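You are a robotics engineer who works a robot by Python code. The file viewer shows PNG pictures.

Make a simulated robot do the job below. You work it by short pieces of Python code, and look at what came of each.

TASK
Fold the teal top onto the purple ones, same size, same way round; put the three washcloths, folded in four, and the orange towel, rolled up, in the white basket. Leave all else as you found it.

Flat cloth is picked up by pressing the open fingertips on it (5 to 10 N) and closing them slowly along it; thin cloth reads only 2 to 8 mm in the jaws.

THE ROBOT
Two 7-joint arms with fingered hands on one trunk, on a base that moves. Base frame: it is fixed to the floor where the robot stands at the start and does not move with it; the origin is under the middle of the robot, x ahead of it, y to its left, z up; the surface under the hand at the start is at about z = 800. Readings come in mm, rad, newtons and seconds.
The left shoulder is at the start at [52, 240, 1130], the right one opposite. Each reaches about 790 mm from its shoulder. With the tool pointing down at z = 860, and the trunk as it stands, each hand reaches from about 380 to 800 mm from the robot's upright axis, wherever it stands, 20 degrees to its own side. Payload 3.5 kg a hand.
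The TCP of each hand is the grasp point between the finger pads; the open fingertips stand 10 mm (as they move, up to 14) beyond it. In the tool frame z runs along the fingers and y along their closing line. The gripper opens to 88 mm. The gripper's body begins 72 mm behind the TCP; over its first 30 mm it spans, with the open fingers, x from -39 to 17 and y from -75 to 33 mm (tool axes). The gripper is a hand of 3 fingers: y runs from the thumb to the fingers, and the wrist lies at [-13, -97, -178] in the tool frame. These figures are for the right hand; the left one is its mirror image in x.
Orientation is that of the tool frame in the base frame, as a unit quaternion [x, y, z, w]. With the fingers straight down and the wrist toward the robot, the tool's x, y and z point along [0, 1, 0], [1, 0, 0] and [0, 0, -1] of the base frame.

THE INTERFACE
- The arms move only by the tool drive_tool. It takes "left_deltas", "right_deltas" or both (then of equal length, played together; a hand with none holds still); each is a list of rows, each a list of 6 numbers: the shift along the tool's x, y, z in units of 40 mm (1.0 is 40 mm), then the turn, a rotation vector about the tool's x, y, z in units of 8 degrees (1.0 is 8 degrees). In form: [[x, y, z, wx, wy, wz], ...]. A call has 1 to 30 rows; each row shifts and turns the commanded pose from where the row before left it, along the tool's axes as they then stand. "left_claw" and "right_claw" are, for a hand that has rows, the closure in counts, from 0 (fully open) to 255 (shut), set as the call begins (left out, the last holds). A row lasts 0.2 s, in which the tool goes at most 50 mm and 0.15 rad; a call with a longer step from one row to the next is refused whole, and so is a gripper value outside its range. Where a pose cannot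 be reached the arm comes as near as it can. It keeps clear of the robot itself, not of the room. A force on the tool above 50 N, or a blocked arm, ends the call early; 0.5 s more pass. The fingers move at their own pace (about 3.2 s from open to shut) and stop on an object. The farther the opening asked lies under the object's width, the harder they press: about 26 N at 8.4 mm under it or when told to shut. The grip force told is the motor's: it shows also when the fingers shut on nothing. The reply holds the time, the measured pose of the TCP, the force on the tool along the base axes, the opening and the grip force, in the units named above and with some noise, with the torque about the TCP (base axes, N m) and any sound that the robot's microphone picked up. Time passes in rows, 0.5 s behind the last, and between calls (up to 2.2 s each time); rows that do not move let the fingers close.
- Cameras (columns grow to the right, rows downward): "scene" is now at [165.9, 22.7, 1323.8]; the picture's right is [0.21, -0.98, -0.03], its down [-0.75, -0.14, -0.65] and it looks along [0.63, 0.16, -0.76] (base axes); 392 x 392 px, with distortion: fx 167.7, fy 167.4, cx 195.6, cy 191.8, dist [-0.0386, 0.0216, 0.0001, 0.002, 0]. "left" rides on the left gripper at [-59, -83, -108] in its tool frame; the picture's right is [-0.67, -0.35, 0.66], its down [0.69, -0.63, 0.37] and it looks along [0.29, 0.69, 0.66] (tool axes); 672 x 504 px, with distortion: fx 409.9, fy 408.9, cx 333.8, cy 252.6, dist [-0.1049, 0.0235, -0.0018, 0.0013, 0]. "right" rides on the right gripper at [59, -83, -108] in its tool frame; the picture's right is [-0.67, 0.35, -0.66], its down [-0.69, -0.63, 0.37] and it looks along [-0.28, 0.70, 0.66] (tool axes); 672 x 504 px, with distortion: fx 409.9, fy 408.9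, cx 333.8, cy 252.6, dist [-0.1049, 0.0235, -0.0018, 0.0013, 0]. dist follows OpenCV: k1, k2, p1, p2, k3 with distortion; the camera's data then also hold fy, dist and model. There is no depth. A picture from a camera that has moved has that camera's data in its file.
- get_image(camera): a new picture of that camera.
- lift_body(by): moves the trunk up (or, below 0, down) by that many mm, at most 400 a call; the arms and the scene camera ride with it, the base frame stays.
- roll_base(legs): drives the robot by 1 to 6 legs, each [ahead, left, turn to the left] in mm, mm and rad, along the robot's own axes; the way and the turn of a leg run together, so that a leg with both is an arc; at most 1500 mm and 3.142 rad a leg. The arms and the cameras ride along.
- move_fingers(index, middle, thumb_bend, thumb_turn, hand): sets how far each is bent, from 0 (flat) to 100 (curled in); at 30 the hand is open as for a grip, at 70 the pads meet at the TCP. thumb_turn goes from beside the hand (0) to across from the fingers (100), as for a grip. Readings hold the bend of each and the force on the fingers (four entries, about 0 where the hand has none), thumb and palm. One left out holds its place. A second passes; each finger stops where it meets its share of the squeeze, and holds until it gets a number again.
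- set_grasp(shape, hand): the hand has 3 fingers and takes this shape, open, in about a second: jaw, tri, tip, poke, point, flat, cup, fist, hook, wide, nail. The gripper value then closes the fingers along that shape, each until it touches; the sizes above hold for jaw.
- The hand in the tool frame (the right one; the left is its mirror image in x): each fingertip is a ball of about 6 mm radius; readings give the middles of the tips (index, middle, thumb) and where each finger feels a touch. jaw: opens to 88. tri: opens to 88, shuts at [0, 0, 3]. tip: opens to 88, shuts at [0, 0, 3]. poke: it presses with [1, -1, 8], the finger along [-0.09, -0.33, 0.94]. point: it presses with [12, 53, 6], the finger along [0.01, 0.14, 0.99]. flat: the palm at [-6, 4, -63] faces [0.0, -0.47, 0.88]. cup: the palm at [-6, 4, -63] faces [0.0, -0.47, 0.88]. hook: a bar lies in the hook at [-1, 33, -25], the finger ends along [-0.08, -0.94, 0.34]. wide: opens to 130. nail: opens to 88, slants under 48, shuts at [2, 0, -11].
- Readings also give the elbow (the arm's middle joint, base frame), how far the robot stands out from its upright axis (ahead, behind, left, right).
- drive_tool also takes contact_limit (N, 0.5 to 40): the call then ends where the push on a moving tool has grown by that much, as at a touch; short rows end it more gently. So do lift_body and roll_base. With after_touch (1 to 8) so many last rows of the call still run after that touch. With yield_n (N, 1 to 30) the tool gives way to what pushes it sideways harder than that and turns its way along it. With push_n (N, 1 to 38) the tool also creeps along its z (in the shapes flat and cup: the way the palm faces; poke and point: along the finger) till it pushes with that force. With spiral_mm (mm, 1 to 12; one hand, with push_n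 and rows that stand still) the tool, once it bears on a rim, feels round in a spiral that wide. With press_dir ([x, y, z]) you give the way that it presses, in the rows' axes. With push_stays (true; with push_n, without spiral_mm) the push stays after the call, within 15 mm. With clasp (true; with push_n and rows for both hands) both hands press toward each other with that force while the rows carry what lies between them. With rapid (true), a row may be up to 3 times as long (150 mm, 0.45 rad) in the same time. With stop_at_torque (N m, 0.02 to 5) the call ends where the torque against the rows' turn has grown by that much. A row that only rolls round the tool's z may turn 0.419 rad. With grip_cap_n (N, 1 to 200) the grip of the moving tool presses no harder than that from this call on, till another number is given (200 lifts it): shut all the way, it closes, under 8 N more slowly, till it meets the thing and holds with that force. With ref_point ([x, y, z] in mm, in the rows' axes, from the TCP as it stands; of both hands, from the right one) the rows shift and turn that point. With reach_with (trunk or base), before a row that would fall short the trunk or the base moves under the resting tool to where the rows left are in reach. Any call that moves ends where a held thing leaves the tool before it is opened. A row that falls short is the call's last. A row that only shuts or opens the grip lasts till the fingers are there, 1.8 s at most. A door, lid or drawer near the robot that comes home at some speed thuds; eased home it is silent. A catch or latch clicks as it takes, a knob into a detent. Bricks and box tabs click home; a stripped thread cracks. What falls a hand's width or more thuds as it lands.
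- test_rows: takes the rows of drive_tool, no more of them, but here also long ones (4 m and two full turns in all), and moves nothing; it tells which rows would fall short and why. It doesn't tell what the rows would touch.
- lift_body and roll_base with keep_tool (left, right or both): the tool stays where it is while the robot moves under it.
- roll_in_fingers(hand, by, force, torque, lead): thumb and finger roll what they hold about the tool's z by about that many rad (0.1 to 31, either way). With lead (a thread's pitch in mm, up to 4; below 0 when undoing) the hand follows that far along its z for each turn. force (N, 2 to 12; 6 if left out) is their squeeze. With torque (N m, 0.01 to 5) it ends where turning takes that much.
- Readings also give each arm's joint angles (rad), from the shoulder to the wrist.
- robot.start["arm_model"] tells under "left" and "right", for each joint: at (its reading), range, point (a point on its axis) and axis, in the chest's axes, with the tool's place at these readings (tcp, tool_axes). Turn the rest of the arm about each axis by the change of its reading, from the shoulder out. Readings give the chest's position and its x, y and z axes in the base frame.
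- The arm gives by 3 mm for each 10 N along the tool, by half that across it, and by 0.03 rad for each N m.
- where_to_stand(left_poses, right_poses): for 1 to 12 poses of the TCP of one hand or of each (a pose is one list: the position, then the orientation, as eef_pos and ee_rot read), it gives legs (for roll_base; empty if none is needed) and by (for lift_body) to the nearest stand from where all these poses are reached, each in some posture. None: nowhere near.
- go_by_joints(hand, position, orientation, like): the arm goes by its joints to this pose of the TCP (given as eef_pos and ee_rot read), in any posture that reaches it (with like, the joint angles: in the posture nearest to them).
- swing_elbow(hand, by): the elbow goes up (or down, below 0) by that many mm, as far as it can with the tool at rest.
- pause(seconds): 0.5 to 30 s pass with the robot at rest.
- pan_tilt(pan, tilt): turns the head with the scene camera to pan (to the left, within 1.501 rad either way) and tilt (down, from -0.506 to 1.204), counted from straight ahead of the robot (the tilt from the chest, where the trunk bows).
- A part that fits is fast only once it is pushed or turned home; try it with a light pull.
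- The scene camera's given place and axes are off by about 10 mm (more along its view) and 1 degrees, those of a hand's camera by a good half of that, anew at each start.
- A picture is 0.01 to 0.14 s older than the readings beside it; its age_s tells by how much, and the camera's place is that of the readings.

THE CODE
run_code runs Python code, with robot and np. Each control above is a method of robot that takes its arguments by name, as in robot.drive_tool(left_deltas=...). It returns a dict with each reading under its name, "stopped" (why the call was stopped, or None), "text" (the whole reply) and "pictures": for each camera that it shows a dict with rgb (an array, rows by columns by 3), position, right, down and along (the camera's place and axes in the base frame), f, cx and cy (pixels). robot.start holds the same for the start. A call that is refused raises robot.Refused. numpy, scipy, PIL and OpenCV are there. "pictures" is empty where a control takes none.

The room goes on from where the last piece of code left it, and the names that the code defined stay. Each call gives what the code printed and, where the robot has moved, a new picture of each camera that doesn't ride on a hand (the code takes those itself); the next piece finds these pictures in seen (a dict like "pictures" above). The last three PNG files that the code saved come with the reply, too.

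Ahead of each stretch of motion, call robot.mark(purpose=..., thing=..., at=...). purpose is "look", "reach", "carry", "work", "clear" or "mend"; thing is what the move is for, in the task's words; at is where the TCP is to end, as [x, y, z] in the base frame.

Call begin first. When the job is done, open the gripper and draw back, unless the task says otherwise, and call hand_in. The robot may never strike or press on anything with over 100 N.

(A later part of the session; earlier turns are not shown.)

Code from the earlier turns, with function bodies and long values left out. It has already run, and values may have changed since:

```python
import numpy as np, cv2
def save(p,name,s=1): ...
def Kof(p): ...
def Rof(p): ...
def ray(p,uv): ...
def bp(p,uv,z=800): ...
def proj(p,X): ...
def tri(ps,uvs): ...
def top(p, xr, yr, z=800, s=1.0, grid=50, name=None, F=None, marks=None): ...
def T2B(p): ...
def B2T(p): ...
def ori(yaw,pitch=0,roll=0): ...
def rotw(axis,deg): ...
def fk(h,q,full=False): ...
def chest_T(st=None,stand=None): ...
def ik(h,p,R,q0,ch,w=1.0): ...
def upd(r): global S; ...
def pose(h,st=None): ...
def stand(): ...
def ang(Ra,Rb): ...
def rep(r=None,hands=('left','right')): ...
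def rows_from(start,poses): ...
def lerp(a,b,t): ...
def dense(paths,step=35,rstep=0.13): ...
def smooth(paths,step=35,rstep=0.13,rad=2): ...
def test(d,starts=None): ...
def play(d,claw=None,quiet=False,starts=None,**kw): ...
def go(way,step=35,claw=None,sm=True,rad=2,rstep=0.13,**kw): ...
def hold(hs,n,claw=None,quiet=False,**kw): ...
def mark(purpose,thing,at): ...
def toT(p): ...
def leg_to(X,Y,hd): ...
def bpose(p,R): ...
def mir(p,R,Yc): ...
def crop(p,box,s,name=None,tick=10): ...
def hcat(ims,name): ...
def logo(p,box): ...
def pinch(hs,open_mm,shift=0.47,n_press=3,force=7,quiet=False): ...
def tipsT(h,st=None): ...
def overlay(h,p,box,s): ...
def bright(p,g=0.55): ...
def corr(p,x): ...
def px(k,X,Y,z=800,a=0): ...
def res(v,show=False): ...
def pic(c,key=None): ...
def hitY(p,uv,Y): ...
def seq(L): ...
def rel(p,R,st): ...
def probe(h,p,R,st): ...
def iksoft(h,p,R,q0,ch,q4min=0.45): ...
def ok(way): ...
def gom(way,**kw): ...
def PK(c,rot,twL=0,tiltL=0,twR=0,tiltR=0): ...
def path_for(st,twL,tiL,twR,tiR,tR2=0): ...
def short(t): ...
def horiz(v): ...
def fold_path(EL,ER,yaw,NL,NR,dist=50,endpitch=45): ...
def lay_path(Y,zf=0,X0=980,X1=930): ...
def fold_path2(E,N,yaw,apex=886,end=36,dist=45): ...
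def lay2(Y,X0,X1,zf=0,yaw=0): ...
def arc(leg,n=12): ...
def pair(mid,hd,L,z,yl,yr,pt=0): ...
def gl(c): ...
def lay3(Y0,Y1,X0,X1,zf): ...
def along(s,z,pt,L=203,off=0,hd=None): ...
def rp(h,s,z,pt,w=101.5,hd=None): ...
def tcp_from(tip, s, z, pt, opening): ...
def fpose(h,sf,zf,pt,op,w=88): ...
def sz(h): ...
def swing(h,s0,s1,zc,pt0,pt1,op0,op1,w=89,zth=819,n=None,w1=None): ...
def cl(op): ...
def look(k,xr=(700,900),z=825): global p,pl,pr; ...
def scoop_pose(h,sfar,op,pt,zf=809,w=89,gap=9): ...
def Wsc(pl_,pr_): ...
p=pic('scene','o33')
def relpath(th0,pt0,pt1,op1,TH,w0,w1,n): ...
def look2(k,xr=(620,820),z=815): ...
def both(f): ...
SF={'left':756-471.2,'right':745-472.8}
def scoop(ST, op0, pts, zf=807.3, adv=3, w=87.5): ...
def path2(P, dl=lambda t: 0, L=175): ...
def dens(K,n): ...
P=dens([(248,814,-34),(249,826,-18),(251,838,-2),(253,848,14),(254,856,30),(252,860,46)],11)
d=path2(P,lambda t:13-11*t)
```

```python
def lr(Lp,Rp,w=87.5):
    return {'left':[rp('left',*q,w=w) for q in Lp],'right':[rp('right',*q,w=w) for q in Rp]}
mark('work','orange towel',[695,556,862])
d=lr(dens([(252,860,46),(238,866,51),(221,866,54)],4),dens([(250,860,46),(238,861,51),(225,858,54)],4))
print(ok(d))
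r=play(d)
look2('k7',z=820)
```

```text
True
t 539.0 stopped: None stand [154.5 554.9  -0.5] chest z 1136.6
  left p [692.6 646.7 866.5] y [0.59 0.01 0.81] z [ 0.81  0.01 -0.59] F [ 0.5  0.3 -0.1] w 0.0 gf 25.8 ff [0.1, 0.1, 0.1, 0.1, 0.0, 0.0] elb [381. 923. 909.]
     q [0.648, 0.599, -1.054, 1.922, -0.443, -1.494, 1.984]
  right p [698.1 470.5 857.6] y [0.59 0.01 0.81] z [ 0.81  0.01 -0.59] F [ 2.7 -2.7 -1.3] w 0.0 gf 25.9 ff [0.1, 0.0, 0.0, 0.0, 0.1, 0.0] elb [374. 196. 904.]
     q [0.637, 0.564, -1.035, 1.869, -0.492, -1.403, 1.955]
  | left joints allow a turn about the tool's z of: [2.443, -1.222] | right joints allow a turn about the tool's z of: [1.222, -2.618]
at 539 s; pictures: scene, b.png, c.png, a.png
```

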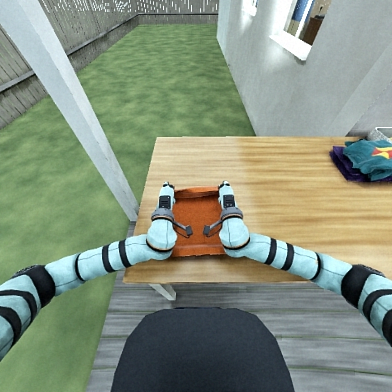

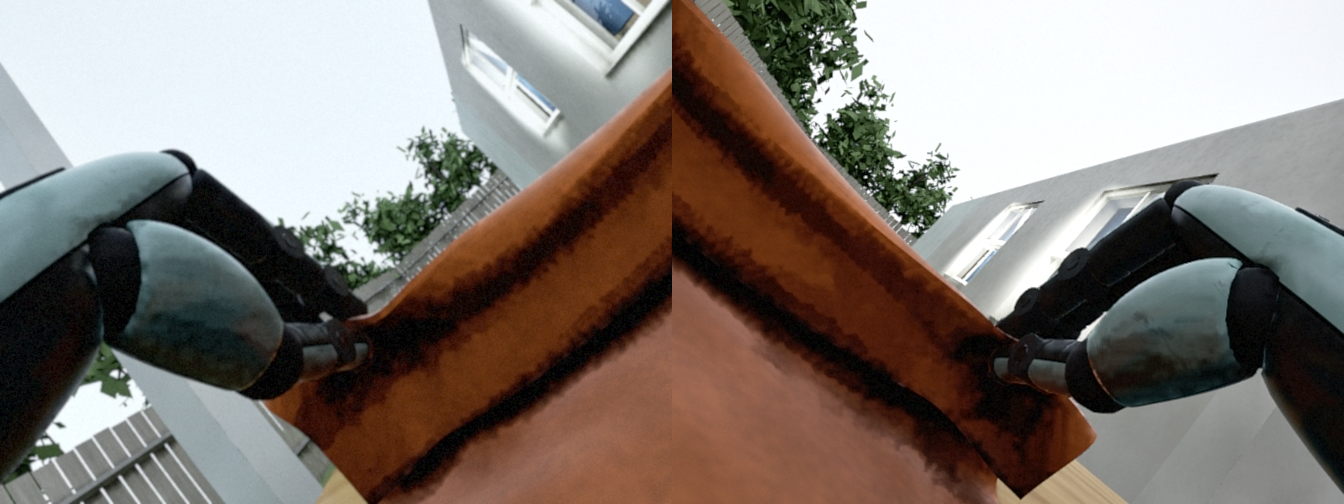

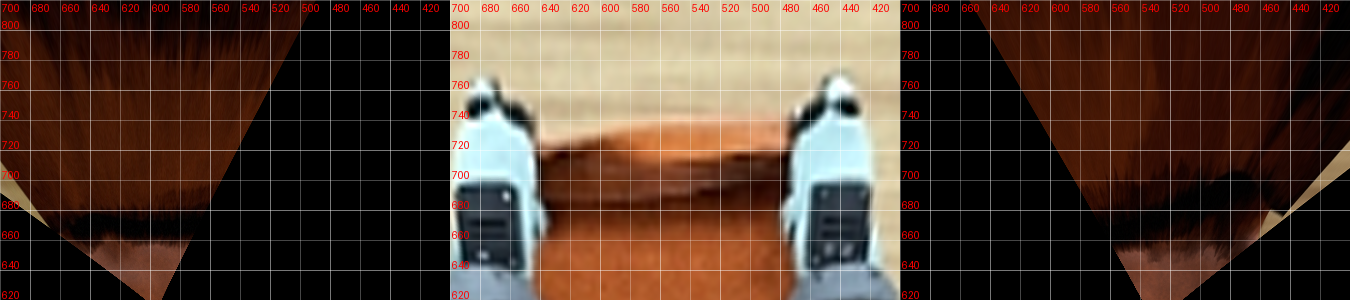

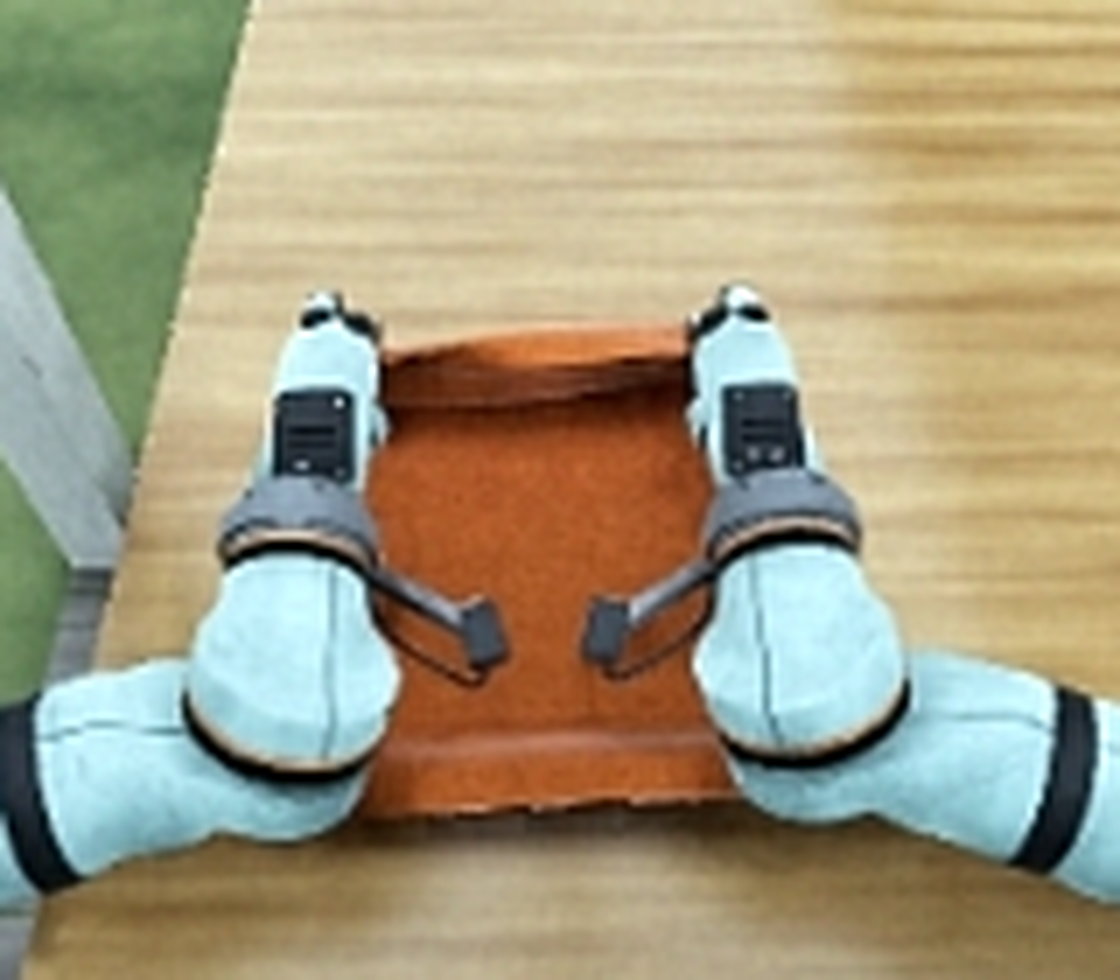

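```python
mark('work','orange towel',[656,556,830])
d=lr(dens([(221,866,54),(213,857,55),(202,849,54),(190,842,50),(181,835,46),(175,830,42)],7),
     dens([(225,858,54),(221,850,55),(214,843,54),(205,838,50),(197,833,46),(191,829,42)],7))
print(ok(d))
r=play(d)
look2('k8',xr=(580,780),z=818)
```

```text
True
t 540.9 stopped: None stand [154.5 554.9  -0.5] chest z 1136.3
  left p [646.9 645.4 829.7] y [0.74 0.   0.67] z [ 0.67 -0.   -0.74] F [0.5 0.4 1.1] w 0.0 gf 25.9 ff [0.0, 0.0, 0.0, 0.0, 0.0, 0.1] elb [355. 928. 895.]
     q [0.552, 0.595, -1.04, 2.039, -0.26, -1.553, 1.874]
  right p [664.1 471.5 828.7] y [0.74 0.   0.67] z [ 0.67  0.   -0.74] F [ 2.5 -2.4 -0.7] w 0.0 gf 25.5 ff [0.1, 0.0, 0.1, 0.0, 0.1, 0.0] elb [356. 194. 893.]
     q [0.571, 0.555, -1.011, 1.969, -0.281, -1.473, 1.833]
  | left joints allow a turn about the tool's z of: [2.443, -1.047] | right joints allow a turn about the tool's z of: [1.047, -2.443]
at 541 s; pictures: scene, b.png, c.png, a.png
```

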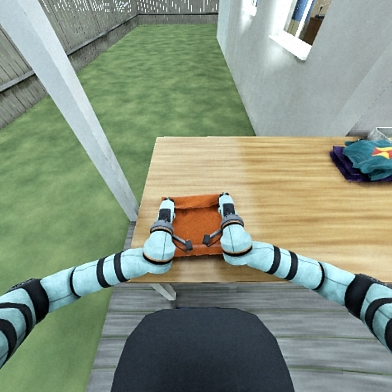

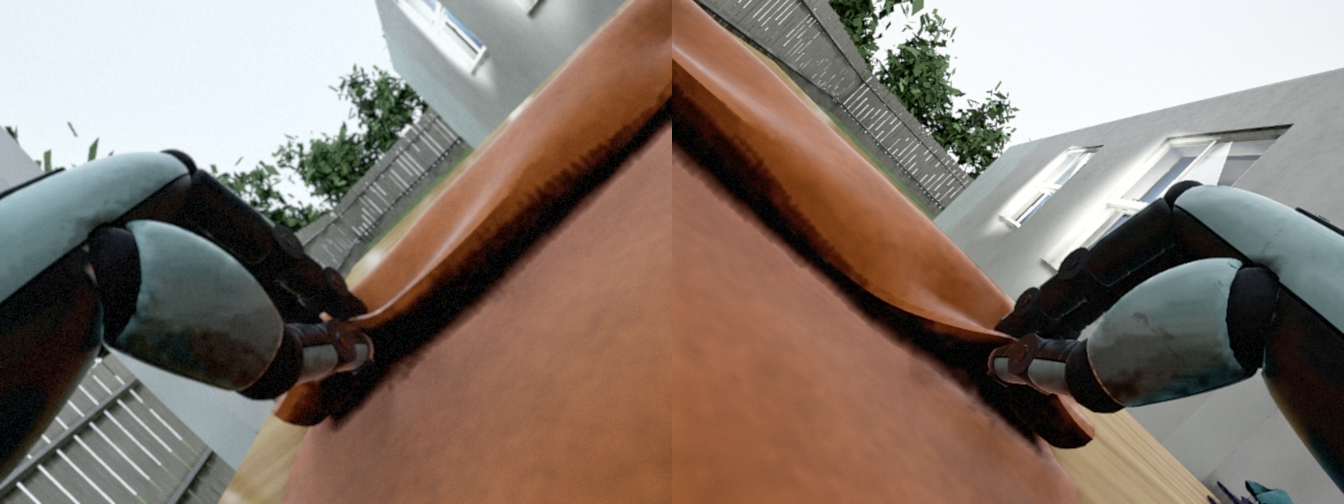

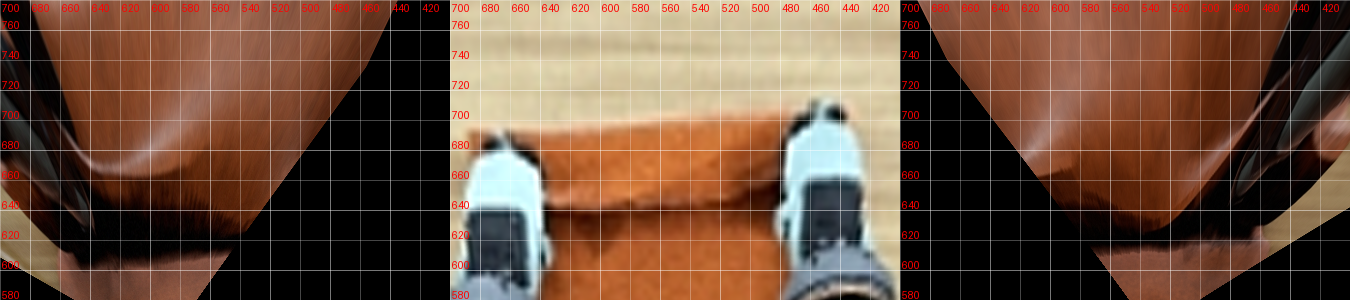

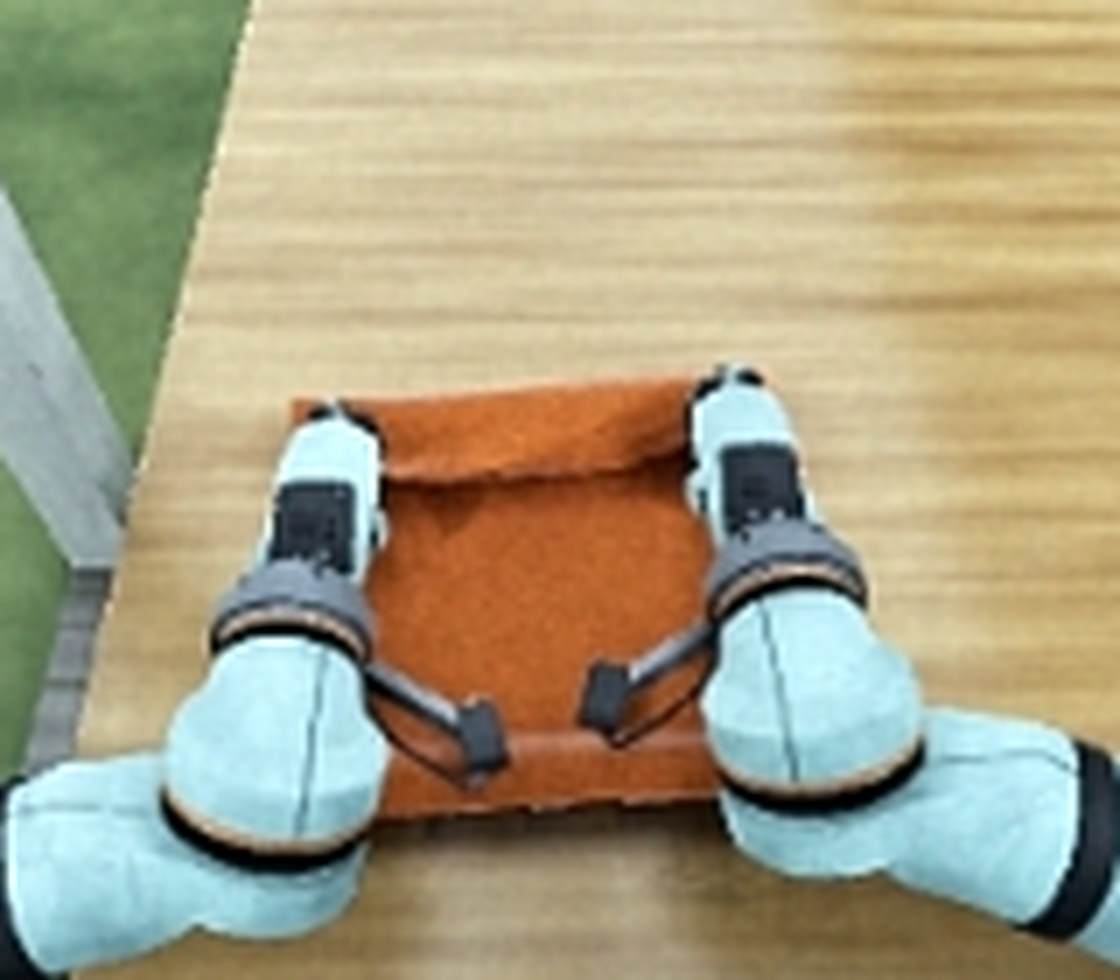

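```python
def rel2(TH,pt0,pt1,op1,n,w=87.5):
    out={}
    for h in ('left','right'):
        L=[];T=TH[h]
        for i in range(1,n+1):
            op=min(op1,5.5*(i-0.3));t=np.clip((i-3)/(n-3),0,1);pt=pt0+(pt1-pt0)*t
            th=(np.interp(i,[q[0] for q in T],[q[1] for q in T]),np.interp(i,[q[0] for q in T],[q[2] for q in T]))
            L.append(rp(h,*tcp_from('t',*th,pt,op),pt,w=w))
        out[h]=L
    return out
mark('clear','orange towel',[672,556,853])
def th(s0): return [(0,s0,822.5),(2,s0-6,820.5),(4,s0-16,821),(6,s0-20,831),(8,s0-14,845),(11,s0+2,856)]
d=rel2({'left':th(172.5),'right':th(188)},42,-12,31,11)
for w in d['left']: print(np.round(w[0],1),end=' ')
print(ok(d))
r=play(d,claw=cl(31))
look2('k9',xr=(580,780),z=818)
top(p,(440,800),(380,740),z=806,s=3,grid=20,name='a.png')
```

```text
[644.6 645.5 829. ] [643.7 645.5 829.9] [640.7 645.5 832. ] [639.2 645.5 832.8] [640.9 645.5 837.7] [642.6 645.5 841.8] [646.7 645.5 846.5] [650.6 645.6 851.1] [656.5 645.6 852.2] [662.1 645.7 853.4] [667.4 645.7 854.5] True
t 543.6 stopped: None stand [154.5 554.9  -0.5] chest z 1136.8
  left p [667.7 645.8 854.8] y [ 0.98  0.01 -0.21] z [-0.21  0.   -0.98] F [-0.6 -0.9  0.3] w 31.3 gf 0.0 ff [0.1, 0.0, 0.1, 0.1, 0.0, 0.0] elb [428. 836. 915.]
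     q [0.798, 0.295, -0.442, 1.789, 1.161, -2.332, 1.583]
  right p [684.8 470.4 853.6] y [ 0.98  0.01 -0.21] z [-0.21 -0.   -0.98] F [-0.6  1.6 -0.8] w 31.3 gf 0.0 ff [0.0, 0.0, 0.0, 0.0, 0.0, 0.1] elb [438. 275. 928.]
     q [0.86, 0.304, -0.473, 1.689, 1.145, -2.227, 1.511]
  | left joints allow a turn about the tool's z of: [2.618, -0.524] | right joints allow a turn about the tool's z of: [0.873, -2.269]
at 544 s; pictures: scene, b.png, c.png, a.png
```

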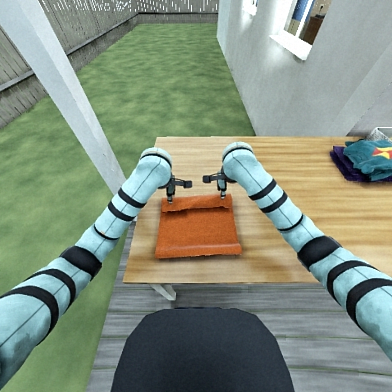

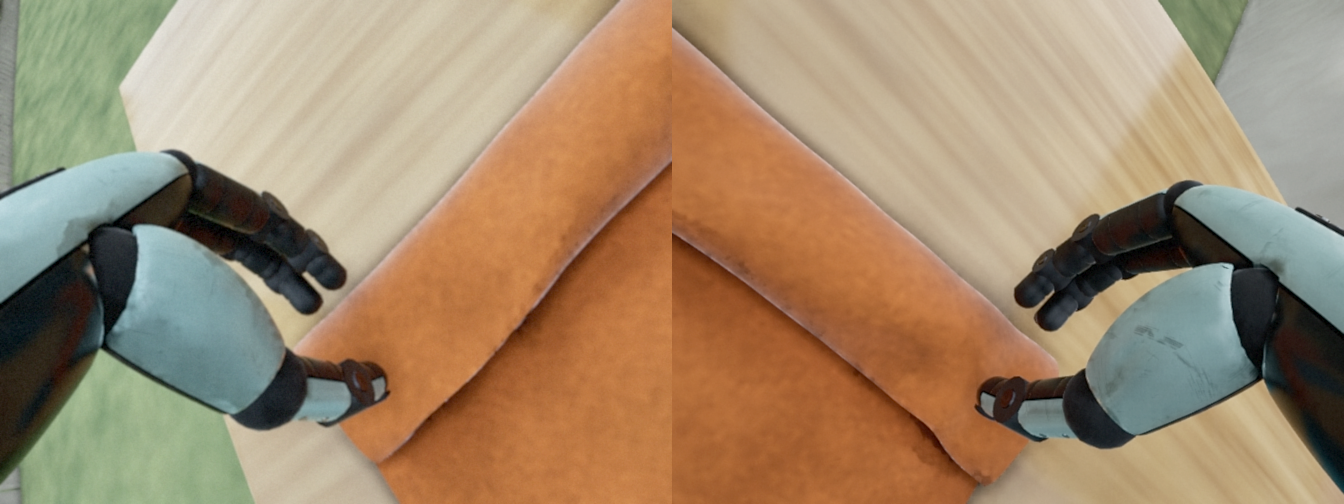

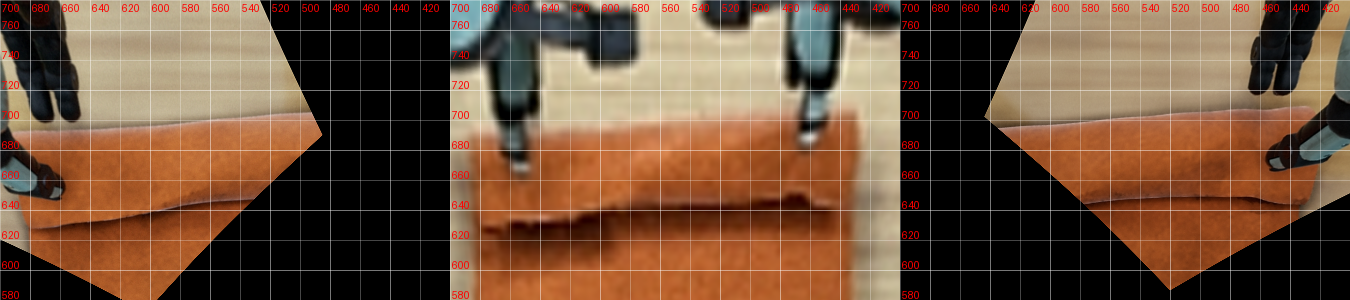

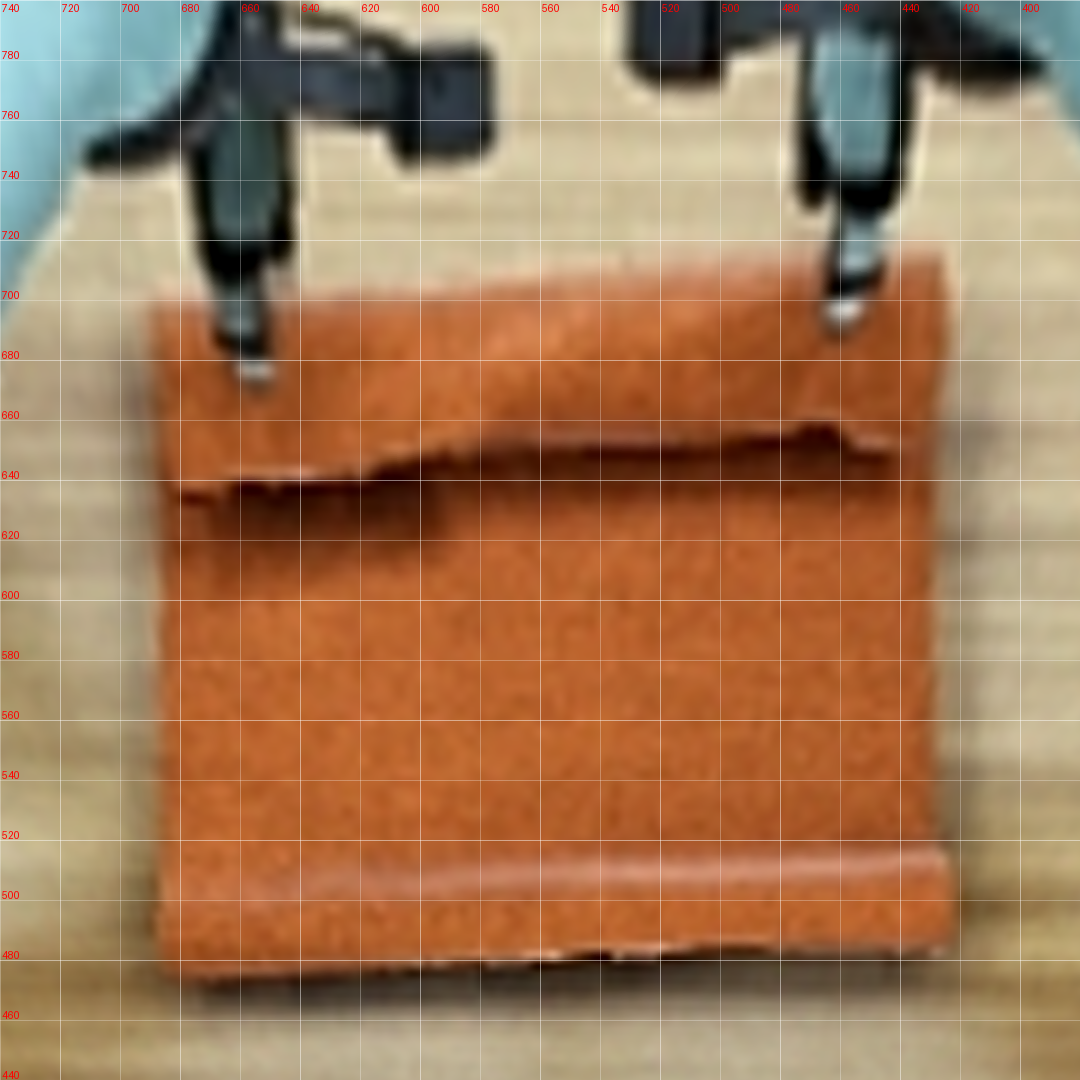

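```python
SF={'left':703-471.2,'right':717-472.8}
d1=both(lambda h:[fpose(h,SF[h]-6,841,-17,31,w=87.5),fpose(h,SF[h]-1,830,-21,31,w=87.5),fpose(h,SF[h],819,-22,31,w=87.5),fpose(h,SF[h],812,-22,31,w=87.5),fpose(h,SF[h],807.8,-22,31,w=87.5)])
ST={h:SF[h]-40 for h in SF}
d2=scoop(ST,31,[-19,-20,-23,-27,-31,-33,-33,-33],zf=806.8,adv=2)
print(ok(d1),ok({h:d1[h]+d2[h] for h in d1}))
```

```text
True True
at 544 s; pictures: scene
```

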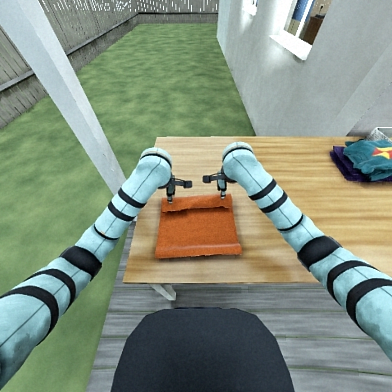

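```python
mark('reach','orange towel',[676,556,813])
r=play(d1)
print(tipsT('left'),tipsT('right'))
if r['stopped'] is None:
    r=play(d2,claw=255)
print(tipsT('left'),tipsT('right'))
look2('m0',xr=(580,780),z=818)
```

```text
t 545.0 stopped: None stand [154.5 554.9  -0.5] chest z 1136.8
  left p [684.6 646.  818.2] y [ 0.93  0.01 -0.37] z [-0.37 -0.   -0.93] F [ 1.  -0.3  2.4] w 31.3 gf 0.1 ff [0.5, 0.1, 0.0, 0.0, 0.0, 0.1] elb [442. 823. 926.]
     q [0.862, 0.265, -0.424, 1.517, 1.203, -2.243, 1.468]
  right p [698.1 470.9 818.9] y [ 0.93  0.   -0.37] z [-0.37 -0.   -0.93] F [-1.7  2.5  0.7] w 31.3 gf 0.1 ff [0.1, 0.0, 0.0, 0.0, 0.0, 0.1] elb [452. 292. 940.]
     q [0.925, 0.264, -0.461, 1.426, 1.189, -2.164, 1.417]
  | left joints allow a turn about the tool's z of: [1.92, -0.698] | right joints allow a turn about the tool's z of: [1.396, -1.571]
[[702.97212272 640.27966474 807.81460643]
 [702.94078604 655.28026679 808.08098256]
 [662.0325334  645.90193811 823.80554351]] [[717.84417594 475.50271535 807.71359163]
 [716.93371524 461.70249367 808.11972337]
 [675.91066799 470.78912192 824.04463408]]
t 547.0 stopped: None stand [154.5 554.9  -0.5] chest z 1136.8
  left p [671.2 645.6 813.2] y [ 0.84  0.01 -0.55] z [-0.55 -0.01 -0.84] F [ 0.8 -0.1  2.2] w 0.0 gf 26.2 ff [0.0, 0.0, 0.0, 0.0, 0.0, 0.0] elb [453. 808. 936.]
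     q [0.915, 0.225, -0.379, 1.372, 1.405, -2.421, 1.548]
  right p [685.2 471.1 813.2] y [ 0.84  0.01 -0.55] z [-0.55 -0.   -0.84] F [-2.1  4.2  1.8] w 0.0 gf 25.9 ff [0.0, 0.1, 0.1, 0.1, 0.0, 0.1] elb [462. 306. 951.]
     q [0.983, 0.225, -0.421, 1.267, 1.372, -2.313, 1.456]
  | left joints allow a turn about the tool's z of: [1.571, -1.396] | right joints allow a turn about the tool's z of: [1.222, -1.396]
[[672.20530333 640.69463762 808.05966588]
 [671.11759423 653.88442871 808.41505289]
 [658.42613054 645.56508384 817.94213272]] [[683.78468784 477.20776193 810.62769175]
 [683.30880079 461.20844733 809.06389389]
 [671.65139089 470.46545244 819.36693474]]
at 547 s; pictures: scene, b.png, c.png, a.png
```

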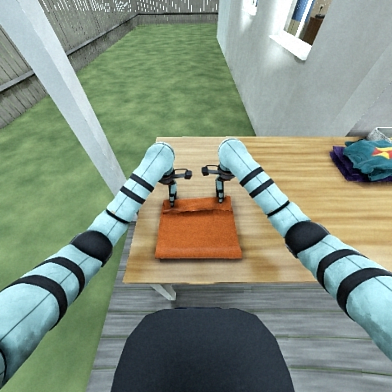

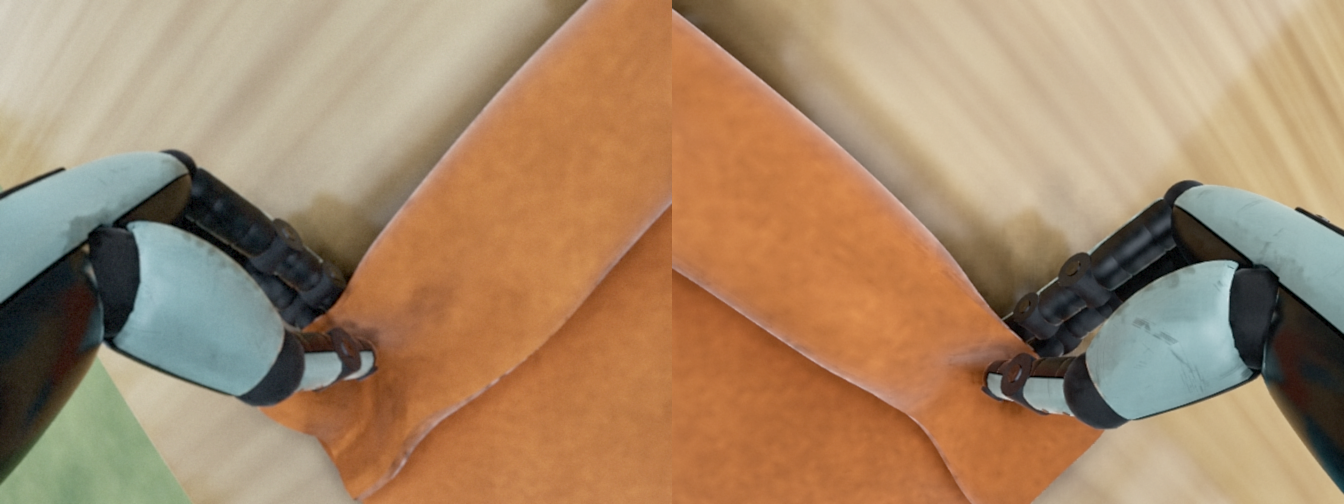

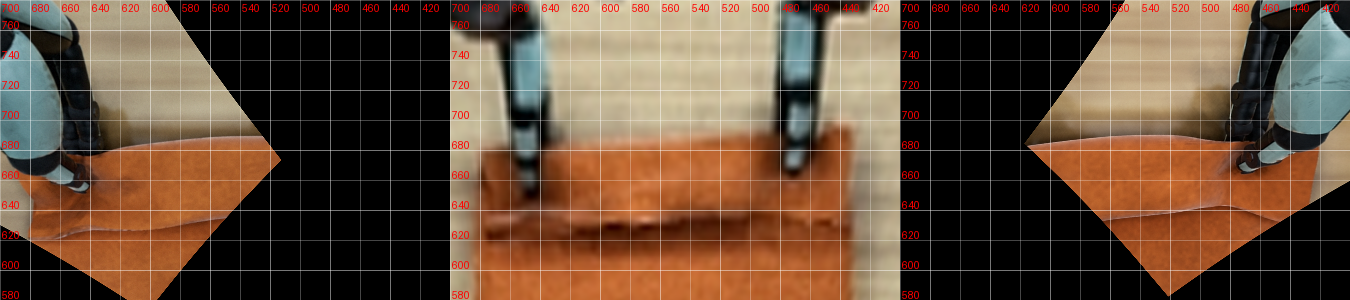

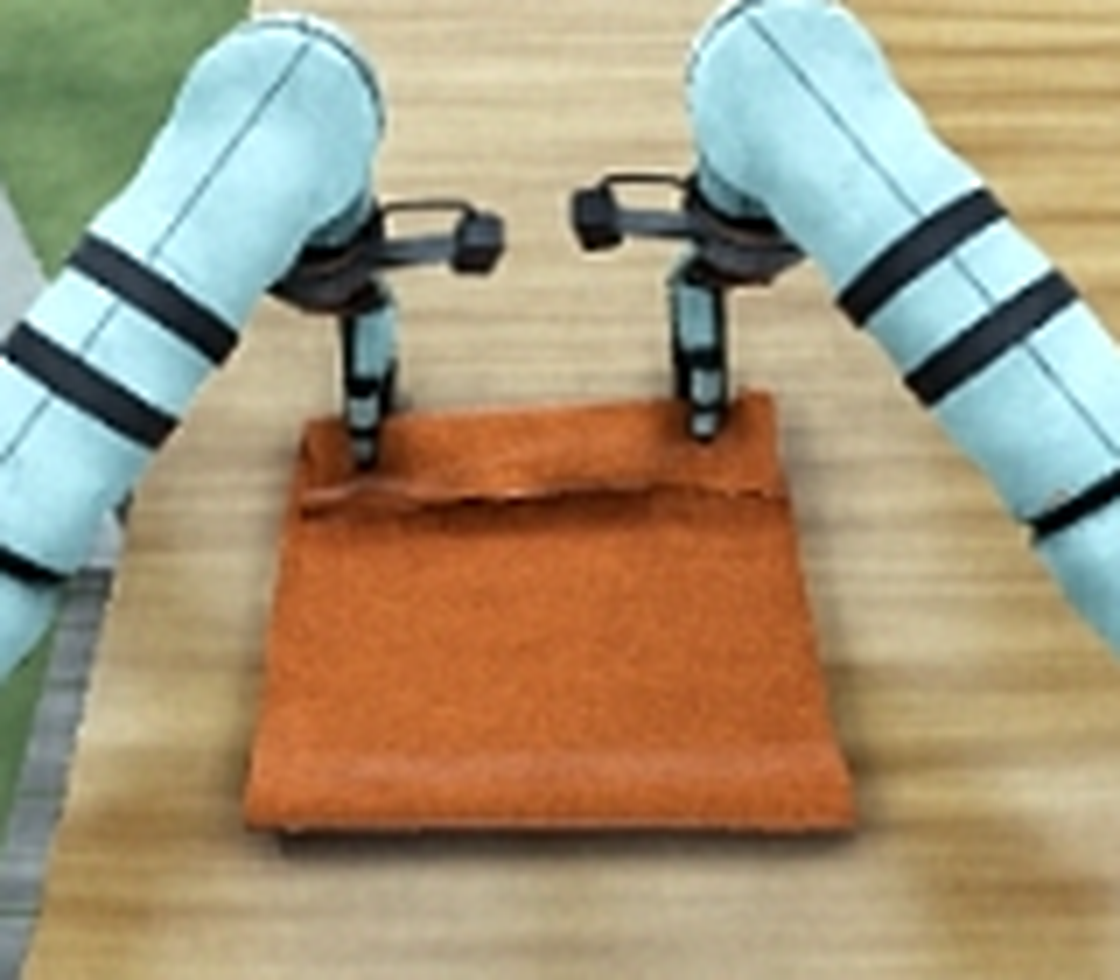

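```python
mark('work','orange towel',[684,556,858])
P=dens([(206,813,-33),(211,825,-18),(219,837,-2),(228,847,14),(236,854,28),(240,858,40)],10)+dens([(240,858,40),(230,860,47),(213,858,53)],4)
d=path2(P,lambda t:-12.5+4*t)
print(ok(d))
r=play(d)
look2('m1',xr=(580,780),z=820)
```

```text
True
t 550.4 stopped: None stand [154.5 554.9  -0.5] chest z 1136.7
  left p [679.  645.5 857.6] y [0.6 0.  0.8] z [ 0.8   0.01 -0.6 ] F [ 1.2 -0.7  1.2] w 0.0 gf 25.9 ff [0.0, 0.1, 0.1, 0.0, 0.0, 0.1] elb [349. 915. 887.]
     q [0.529, 0.541, -0.962, 1.944, -0.529, -1.395, 1.862]
  right p [690.3 470.9 857.8] y [0.6  0.01 0.8 ] z [ 0.8   0.01 -0.6 ] F [ 1.4 -2.  -1.3] w 0.0 gf 26.0 ff [0.1, 0.0, 0.0, 0.1, 0.1, 0.0] elb [350. 204. 885.]
     q [0.545, 0.511, -0.937, 1.897, -0.545, -1.319, 1.829]
  | left joints allow a turn about the tool's z of: [2.618, -1.047] | right joints allow a turn about the tool's z of: [1.047, -2.618]
at 550 s; pictures: scene, b.png, c.png, a.png
```

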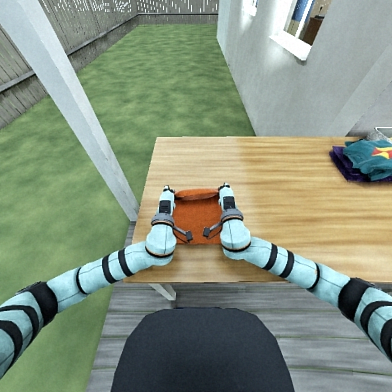

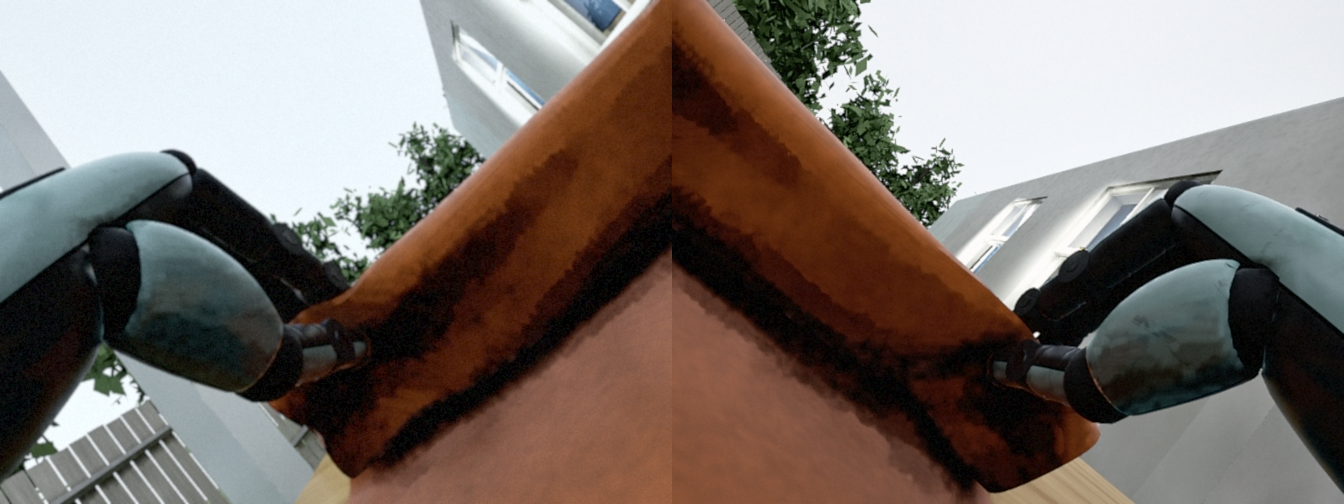

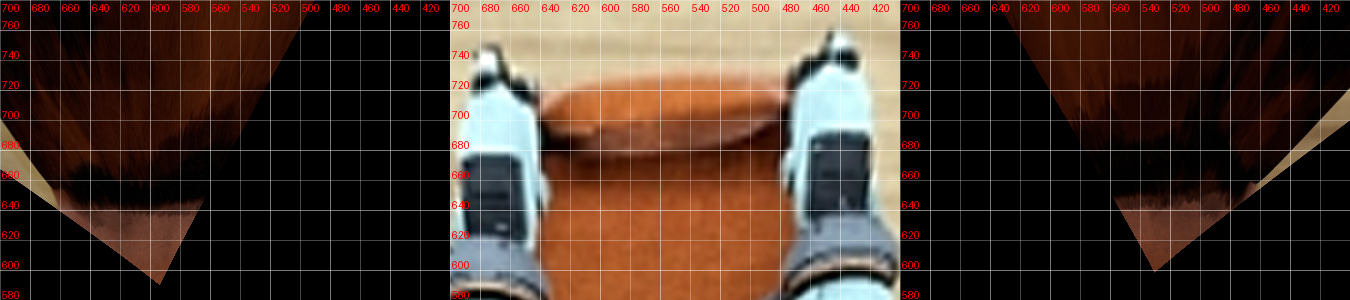

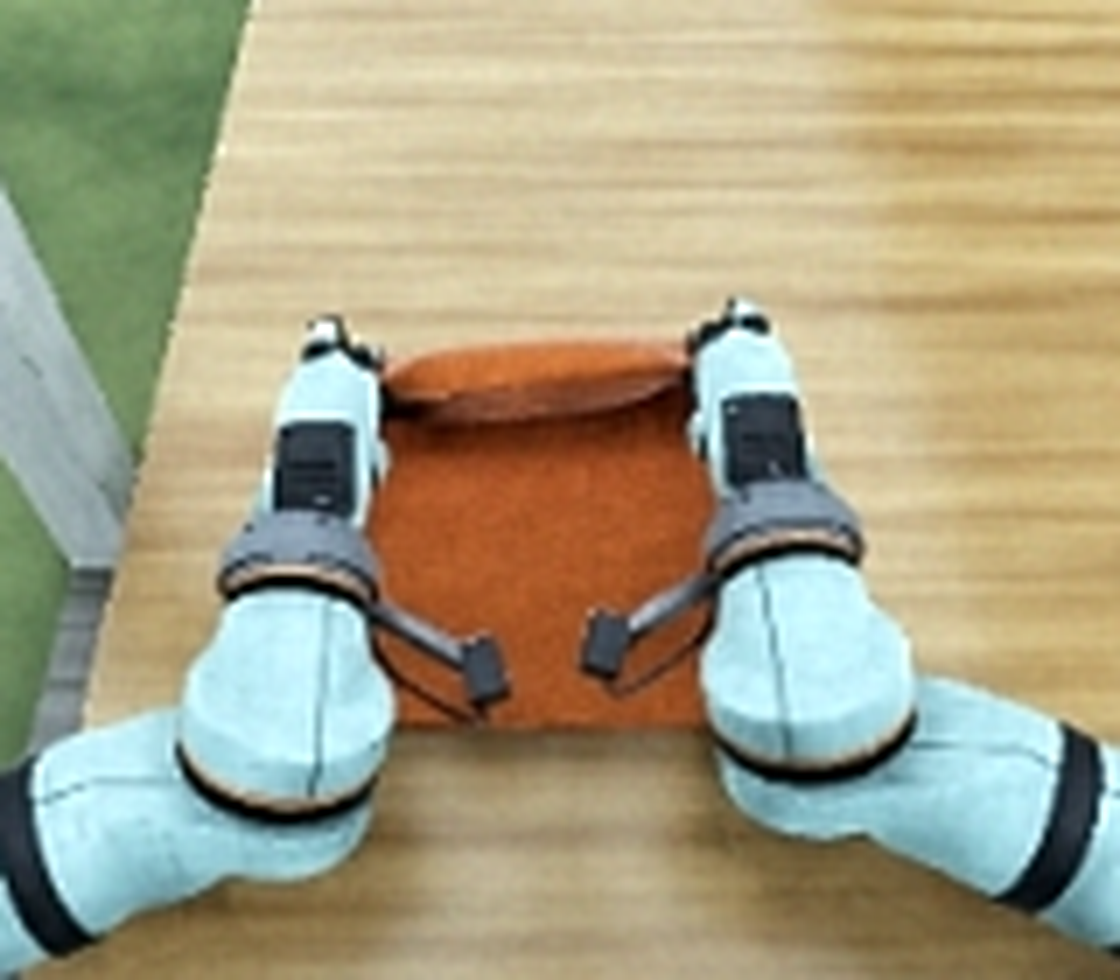

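```python
mark('work','orange towel',[642,556,831])
P=dens([(213,858,53),(206,851,55),(196,845,54),(186,840,50),(177,835,46),(170,831,42)],7)
d=path2(P,lambda t:-8.5+1*t)
print(ok(d))
r=play(d)
print(tipsT('left')[2],tipsT('right')[2])
look2('m2',xr=(580,780),z=820)
```

```text
True
t 552.2 stopped: None stand [154.5 555.   -0.5] chest z 1136.7
  left p [637.4 645.3 831.3] y [0.74 0.01 0.67] z [ 0.67  0.01 -0.74] F [ 0.3 -0.4 -0.1] w 0.0 gf 26.2 ff [0.0, 0.1, 0.0, 0.0, 0.0, 0.0] elb [323. 916. 875.]
     q [0.436, 0.525, -0.946, 2.056, -0.356, -1.477, 1.749]
  right p [645.8 470.8 831.6] y [0.74 0.01 0.67] z [ 0.67  0.01 -0.74] F [ 0.8 -2.6 -1.1] w 0.0 gf 26.3 ff [0.0, 0.1, 0.0, 0.0, 0.0, 0.0] elb [324. 200. 875.]
     q [0.454, 0.508, -0.929, 2.026, -0.351, -1.412, 1.703]
  | left joints allow a turn about the tool's z of: [2.443, -1.047] | right joints allow a turn about the tool's z of: [0.873, -2.443]
[631.36816486 645.22866457 824.21480759] [639.80675605 471.04418038 821.98416264]
at 552 s; pictures: scene, b.png, c.png, a.png
```

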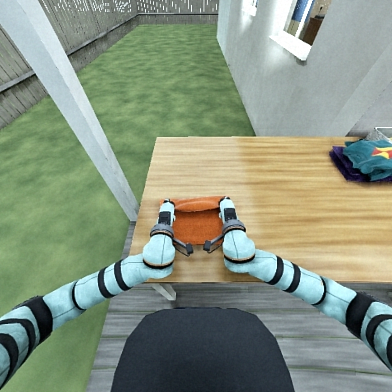

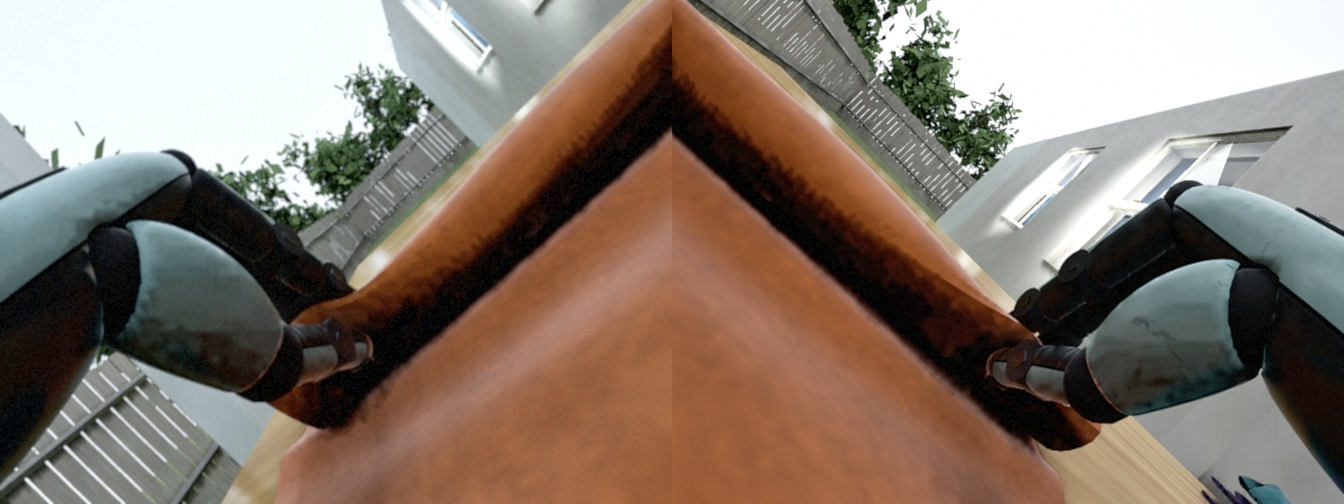

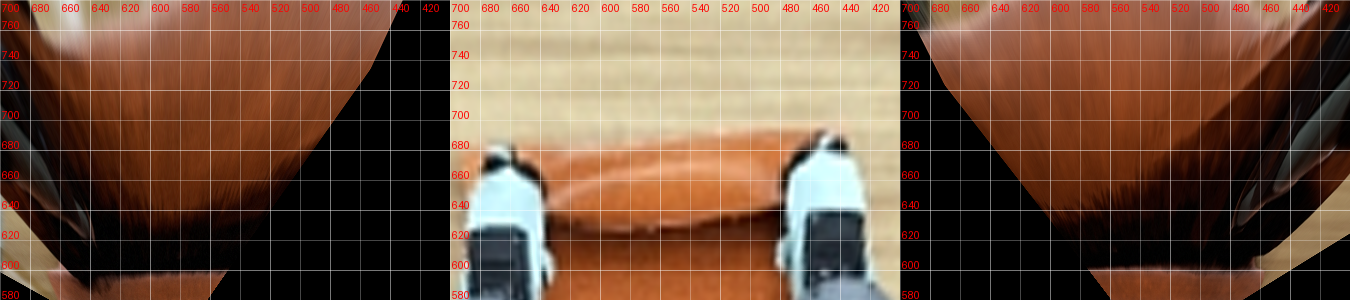

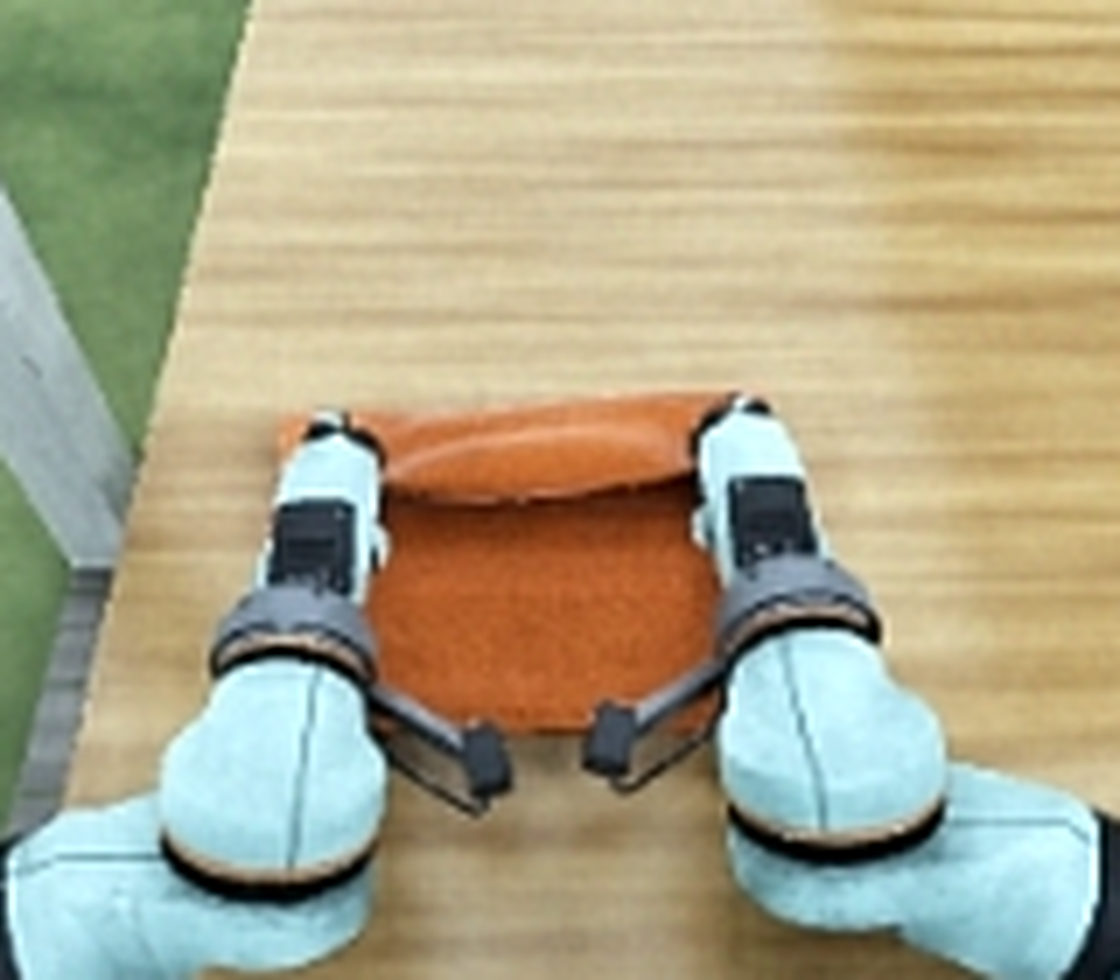

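```python
mark('clear','orange towel',[656,556,860])
def th(s0,z0=823): return [(0,s0,z0),(2,s0-8,820.5),(4,s0-21,820.5),(6,s0-27,831),(8,s0-20,849),(11,s0+2,862)]
d=rel2({'left':th(160),'right':th(167)},42,-12,33,11)
for w in d['left']: print(np.round(w[0],1),end=' ')
print(ok(d))
r=play(d,claw=cl(33))
look2('m3',xr=(560,760),z=820)
top(p,(440,800),(380,740),z=806,s=3,grid=20,name='a.png')
```

```text
[631.1 645.4 829.3] [629.2 645.4 829.9] [624.7 645.3 831.7] [621.7 645.3 832.3] [622.4 645.3 837.4] [623.3 645.3 841.8] [628.7 645.4 848.7] [633.1 645.4 855.2] [641.  645.5 856.9] [648.6 645.5 858.6] [655.9 645.6 860.3] True
t 555.0 stopped: None stand [154.5 554.9  -0.5] chest z 1136.6
  left p [655.9 646.  860.1] y [ 0.98  0.01 -0.21] z [-0.21 -0.   -0.98] F [ 0.5 -0.2  0.4] w 34.3 gf 0.0 ff [0.0, 0.0, 0.0, 0.0, 0.0, 0.0] elb [413. 814. 899.]
     q [0.745, 0.199, -0.358, 1.834, 1.134, -2.452, 1.573]
  right p [665.1 470.  859.9] y [ 0.98  0.01 -0.21] z [-0.21  0.   -0.98] F [ 0.3  2.1 -0.7] w 33.8 gf 0.0 ff [0.0, 0.0, 0.0, 0.0, 0.0, 0.0] elb [420. 292. 908.]
     q [0.787, 0.22, -0.389, 1.782, 1.126, -2.367, 1.527]
  | left joints allow a turn about the tool's z of: [2.618, -0.698] | right joints allow a turn about the tool's z of: [0.698, -2.618]
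at 555 s; pictures: scene, b.png, c.png, a.png
```

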